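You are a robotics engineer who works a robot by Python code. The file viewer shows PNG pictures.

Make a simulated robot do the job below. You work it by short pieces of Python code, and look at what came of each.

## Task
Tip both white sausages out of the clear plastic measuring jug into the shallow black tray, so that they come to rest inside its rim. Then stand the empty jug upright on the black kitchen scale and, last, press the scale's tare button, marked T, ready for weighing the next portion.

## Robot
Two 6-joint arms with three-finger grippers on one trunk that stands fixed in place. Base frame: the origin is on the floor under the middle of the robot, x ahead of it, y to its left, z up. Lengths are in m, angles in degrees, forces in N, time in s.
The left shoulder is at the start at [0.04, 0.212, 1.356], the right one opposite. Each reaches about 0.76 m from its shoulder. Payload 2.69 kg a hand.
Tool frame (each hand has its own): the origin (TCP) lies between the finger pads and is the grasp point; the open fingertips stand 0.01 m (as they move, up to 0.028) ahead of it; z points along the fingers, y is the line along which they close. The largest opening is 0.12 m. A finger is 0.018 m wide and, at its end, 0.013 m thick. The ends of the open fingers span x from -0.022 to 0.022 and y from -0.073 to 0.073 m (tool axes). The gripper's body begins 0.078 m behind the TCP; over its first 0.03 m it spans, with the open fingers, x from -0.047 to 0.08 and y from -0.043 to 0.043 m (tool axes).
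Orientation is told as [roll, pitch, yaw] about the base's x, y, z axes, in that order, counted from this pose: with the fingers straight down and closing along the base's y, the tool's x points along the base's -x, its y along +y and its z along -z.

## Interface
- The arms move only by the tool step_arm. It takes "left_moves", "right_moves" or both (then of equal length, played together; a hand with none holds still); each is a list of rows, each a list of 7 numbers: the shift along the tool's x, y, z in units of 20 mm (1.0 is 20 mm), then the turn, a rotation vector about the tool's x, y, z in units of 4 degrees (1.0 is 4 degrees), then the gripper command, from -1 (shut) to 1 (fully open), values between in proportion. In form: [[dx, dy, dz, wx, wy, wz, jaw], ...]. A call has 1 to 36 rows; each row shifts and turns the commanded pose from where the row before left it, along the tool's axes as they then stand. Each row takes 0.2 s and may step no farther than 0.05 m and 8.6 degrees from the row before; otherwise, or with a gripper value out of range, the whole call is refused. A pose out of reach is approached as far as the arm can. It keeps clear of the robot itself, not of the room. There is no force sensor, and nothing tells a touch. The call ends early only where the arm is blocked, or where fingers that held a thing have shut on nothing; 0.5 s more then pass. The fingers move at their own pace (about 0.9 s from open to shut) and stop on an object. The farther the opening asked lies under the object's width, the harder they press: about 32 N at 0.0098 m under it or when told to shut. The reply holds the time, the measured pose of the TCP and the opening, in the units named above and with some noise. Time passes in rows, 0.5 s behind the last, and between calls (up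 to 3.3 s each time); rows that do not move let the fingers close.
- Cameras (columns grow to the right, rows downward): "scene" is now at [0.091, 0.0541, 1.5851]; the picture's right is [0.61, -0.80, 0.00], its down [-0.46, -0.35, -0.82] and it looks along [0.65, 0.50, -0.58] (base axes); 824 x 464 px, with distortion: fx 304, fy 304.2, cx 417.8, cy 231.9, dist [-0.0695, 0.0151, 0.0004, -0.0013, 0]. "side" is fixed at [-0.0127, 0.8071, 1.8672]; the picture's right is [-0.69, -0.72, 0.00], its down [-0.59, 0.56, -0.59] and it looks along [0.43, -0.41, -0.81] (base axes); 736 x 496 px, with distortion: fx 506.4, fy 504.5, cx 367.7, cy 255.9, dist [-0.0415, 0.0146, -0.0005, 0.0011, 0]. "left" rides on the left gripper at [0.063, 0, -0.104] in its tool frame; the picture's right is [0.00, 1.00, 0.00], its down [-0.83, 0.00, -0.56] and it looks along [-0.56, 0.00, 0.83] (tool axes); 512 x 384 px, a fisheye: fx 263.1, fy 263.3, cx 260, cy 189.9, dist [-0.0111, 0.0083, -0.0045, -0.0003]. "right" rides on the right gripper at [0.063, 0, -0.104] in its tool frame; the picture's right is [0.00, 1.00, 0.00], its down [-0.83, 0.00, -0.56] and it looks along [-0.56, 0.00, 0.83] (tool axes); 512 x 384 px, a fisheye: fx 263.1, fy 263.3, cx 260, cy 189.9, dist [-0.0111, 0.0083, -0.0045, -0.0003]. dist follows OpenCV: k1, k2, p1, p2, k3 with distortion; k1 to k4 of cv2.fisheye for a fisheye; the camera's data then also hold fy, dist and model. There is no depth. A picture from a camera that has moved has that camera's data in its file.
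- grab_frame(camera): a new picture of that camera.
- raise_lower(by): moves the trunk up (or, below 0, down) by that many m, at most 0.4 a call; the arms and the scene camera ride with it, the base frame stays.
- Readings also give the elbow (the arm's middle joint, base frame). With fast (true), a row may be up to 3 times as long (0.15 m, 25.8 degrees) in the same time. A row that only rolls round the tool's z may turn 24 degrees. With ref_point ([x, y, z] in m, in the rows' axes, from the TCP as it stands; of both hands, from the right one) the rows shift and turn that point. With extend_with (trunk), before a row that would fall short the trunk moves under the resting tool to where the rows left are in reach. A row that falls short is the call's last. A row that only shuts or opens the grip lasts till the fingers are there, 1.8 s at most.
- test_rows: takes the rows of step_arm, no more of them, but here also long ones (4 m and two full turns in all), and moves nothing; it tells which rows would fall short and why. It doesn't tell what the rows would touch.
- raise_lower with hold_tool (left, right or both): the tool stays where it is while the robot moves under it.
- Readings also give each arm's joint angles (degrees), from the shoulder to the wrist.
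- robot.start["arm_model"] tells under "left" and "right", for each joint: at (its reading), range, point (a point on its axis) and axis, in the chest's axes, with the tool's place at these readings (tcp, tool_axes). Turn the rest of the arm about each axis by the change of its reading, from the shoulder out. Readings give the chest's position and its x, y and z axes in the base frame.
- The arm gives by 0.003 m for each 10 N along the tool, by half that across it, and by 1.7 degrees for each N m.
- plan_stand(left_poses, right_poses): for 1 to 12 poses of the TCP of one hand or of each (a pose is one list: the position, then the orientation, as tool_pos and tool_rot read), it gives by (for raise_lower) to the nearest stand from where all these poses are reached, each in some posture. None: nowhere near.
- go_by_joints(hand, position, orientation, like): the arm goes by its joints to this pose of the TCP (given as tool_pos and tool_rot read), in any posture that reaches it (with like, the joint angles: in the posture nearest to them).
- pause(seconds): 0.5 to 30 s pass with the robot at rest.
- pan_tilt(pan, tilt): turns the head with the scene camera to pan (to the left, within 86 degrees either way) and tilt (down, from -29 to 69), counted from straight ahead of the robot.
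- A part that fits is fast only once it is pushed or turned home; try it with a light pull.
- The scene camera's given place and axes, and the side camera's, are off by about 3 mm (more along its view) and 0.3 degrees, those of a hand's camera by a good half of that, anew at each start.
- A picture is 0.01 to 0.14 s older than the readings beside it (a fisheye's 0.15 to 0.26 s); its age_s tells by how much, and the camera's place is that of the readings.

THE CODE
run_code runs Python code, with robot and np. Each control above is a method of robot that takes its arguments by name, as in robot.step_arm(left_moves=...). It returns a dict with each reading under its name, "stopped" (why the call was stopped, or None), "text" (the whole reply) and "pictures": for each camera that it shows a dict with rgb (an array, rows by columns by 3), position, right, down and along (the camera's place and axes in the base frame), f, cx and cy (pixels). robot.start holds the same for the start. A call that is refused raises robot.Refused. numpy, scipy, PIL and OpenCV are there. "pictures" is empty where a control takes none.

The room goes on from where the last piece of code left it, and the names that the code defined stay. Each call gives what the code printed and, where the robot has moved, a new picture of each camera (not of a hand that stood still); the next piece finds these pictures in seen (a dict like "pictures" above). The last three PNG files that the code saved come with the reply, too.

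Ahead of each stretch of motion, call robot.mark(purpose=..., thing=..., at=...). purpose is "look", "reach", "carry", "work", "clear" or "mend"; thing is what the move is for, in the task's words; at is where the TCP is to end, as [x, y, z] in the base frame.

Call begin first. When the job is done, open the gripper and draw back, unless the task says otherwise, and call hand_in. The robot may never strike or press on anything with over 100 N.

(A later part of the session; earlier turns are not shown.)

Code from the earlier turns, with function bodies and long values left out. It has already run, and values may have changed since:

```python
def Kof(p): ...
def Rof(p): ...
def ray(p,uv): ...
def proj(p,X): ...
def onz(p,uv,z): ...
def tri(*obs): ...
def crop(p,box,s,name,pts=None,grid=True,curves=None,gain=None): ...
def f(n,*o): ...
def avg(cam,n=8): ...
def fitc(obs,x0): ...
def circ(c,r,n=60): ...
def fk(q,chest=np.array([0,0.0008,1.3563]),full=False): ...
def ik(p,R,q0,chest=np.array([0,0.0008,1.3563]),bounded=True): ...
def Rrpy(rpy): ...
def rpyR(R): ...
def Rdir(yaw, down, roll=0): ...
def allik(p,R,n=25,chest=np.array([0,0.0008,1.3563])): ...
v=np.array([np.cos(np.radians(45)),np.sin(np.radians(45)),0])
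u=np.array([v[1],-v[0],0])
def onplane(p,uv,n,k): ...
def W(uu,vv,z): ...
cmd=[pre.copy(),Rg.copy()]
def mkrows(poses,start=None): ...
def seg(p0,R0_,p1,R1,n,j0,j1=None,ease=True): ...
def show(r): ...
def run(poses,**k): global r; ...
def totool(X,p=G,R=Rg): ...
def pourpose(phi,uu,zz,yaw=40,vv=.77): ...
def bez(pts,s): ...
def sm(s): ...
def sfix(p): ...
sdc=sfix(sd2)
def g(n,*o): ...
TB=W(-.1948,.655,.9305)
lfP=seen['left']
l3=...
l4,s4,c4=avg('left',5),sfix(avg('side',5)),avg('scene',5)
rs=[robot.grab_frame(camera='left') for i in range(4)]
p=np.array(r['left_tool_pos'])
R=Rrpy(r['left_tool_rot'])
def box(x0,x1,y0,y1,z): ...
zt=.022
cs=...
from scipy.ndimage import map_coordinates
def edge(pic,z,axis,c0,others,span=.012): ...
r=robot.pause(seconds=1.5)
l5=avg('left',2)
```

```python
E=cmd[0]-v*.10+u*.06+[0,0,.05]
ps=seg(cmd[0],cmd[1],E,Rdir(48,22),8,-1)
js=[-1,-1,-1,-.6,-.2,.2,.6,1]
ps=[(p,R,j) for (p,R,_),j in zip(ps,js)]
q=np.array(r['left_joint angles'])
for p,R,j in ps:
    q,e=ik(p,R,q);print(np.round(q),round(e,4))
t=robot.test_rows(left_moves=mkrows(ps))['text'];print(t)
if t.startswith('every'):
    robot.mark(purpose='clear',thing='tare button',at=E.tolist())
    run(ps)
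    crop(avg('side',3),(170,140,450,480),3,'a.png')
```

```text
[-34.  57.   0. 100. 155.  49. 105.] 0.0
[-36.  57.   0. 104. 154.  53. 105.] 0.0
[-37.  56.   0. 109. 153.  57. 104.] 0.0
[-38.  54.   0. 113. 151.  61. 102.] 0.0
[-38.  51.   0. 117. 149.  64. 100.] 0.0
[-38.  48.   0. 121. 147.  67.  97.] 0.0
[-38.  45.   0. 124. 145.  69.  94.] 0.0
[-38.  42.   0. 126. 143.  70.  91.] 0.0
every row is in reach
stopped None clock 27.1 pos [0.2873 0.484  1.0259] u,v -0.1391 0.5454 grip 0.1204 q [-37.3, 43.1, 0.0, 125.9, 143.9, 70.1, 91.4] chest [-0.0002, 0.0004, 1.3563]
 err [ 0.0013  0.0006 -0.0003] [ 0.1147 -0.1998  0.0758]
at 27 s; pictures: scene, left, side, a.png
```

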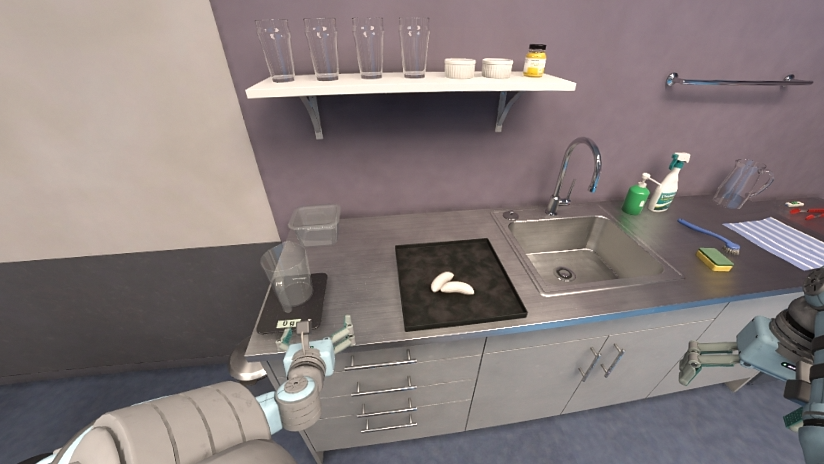

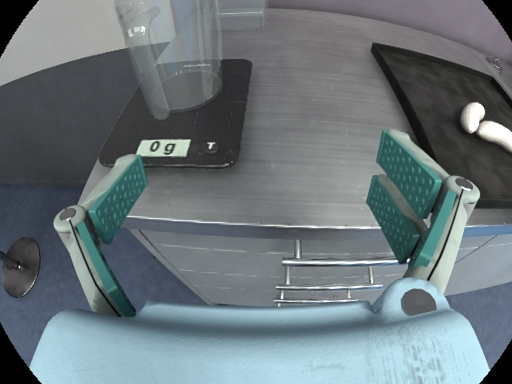

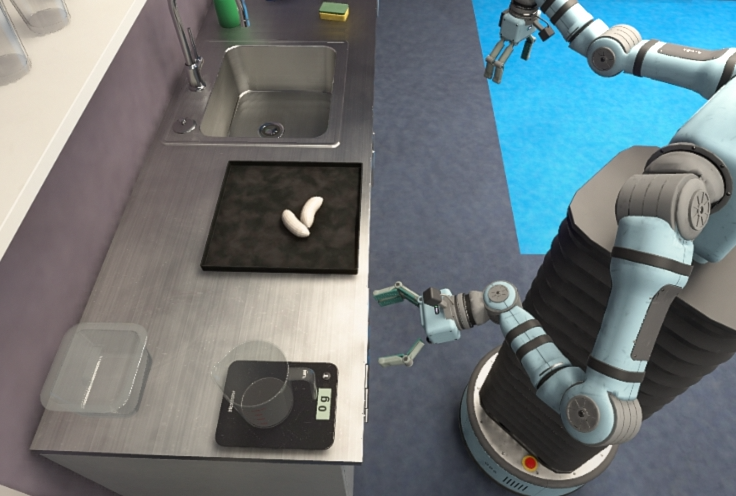

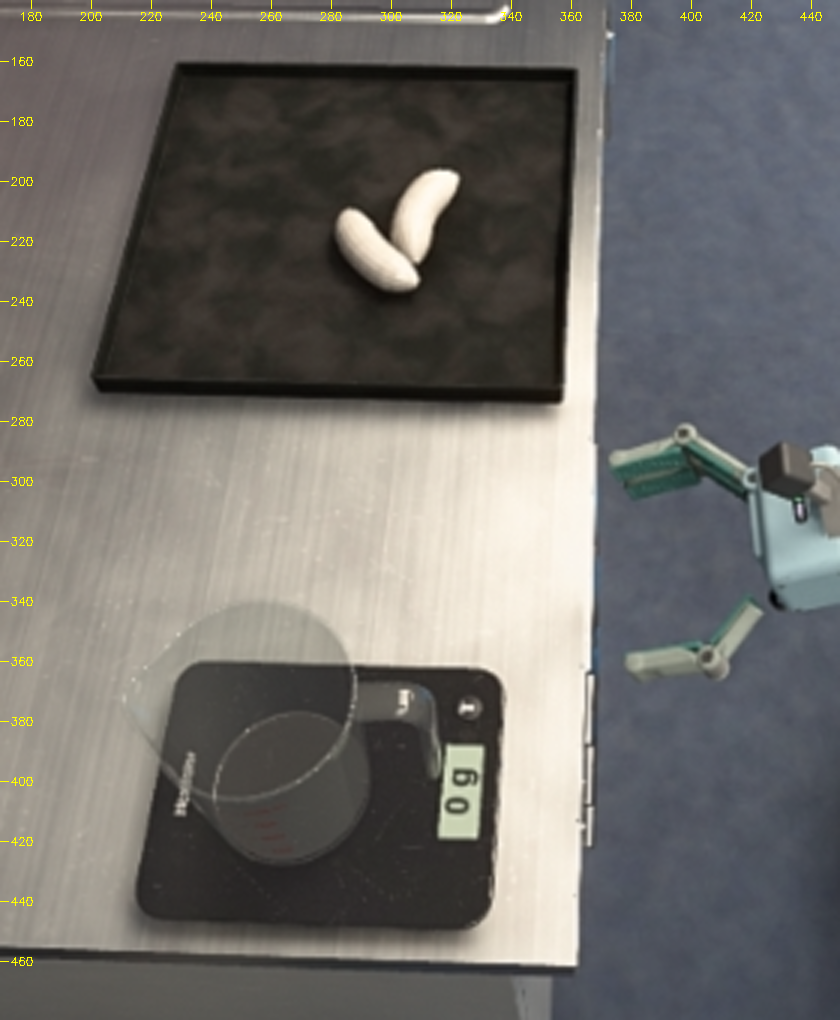

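Request:
hand_in()

```text
Handed in.
```

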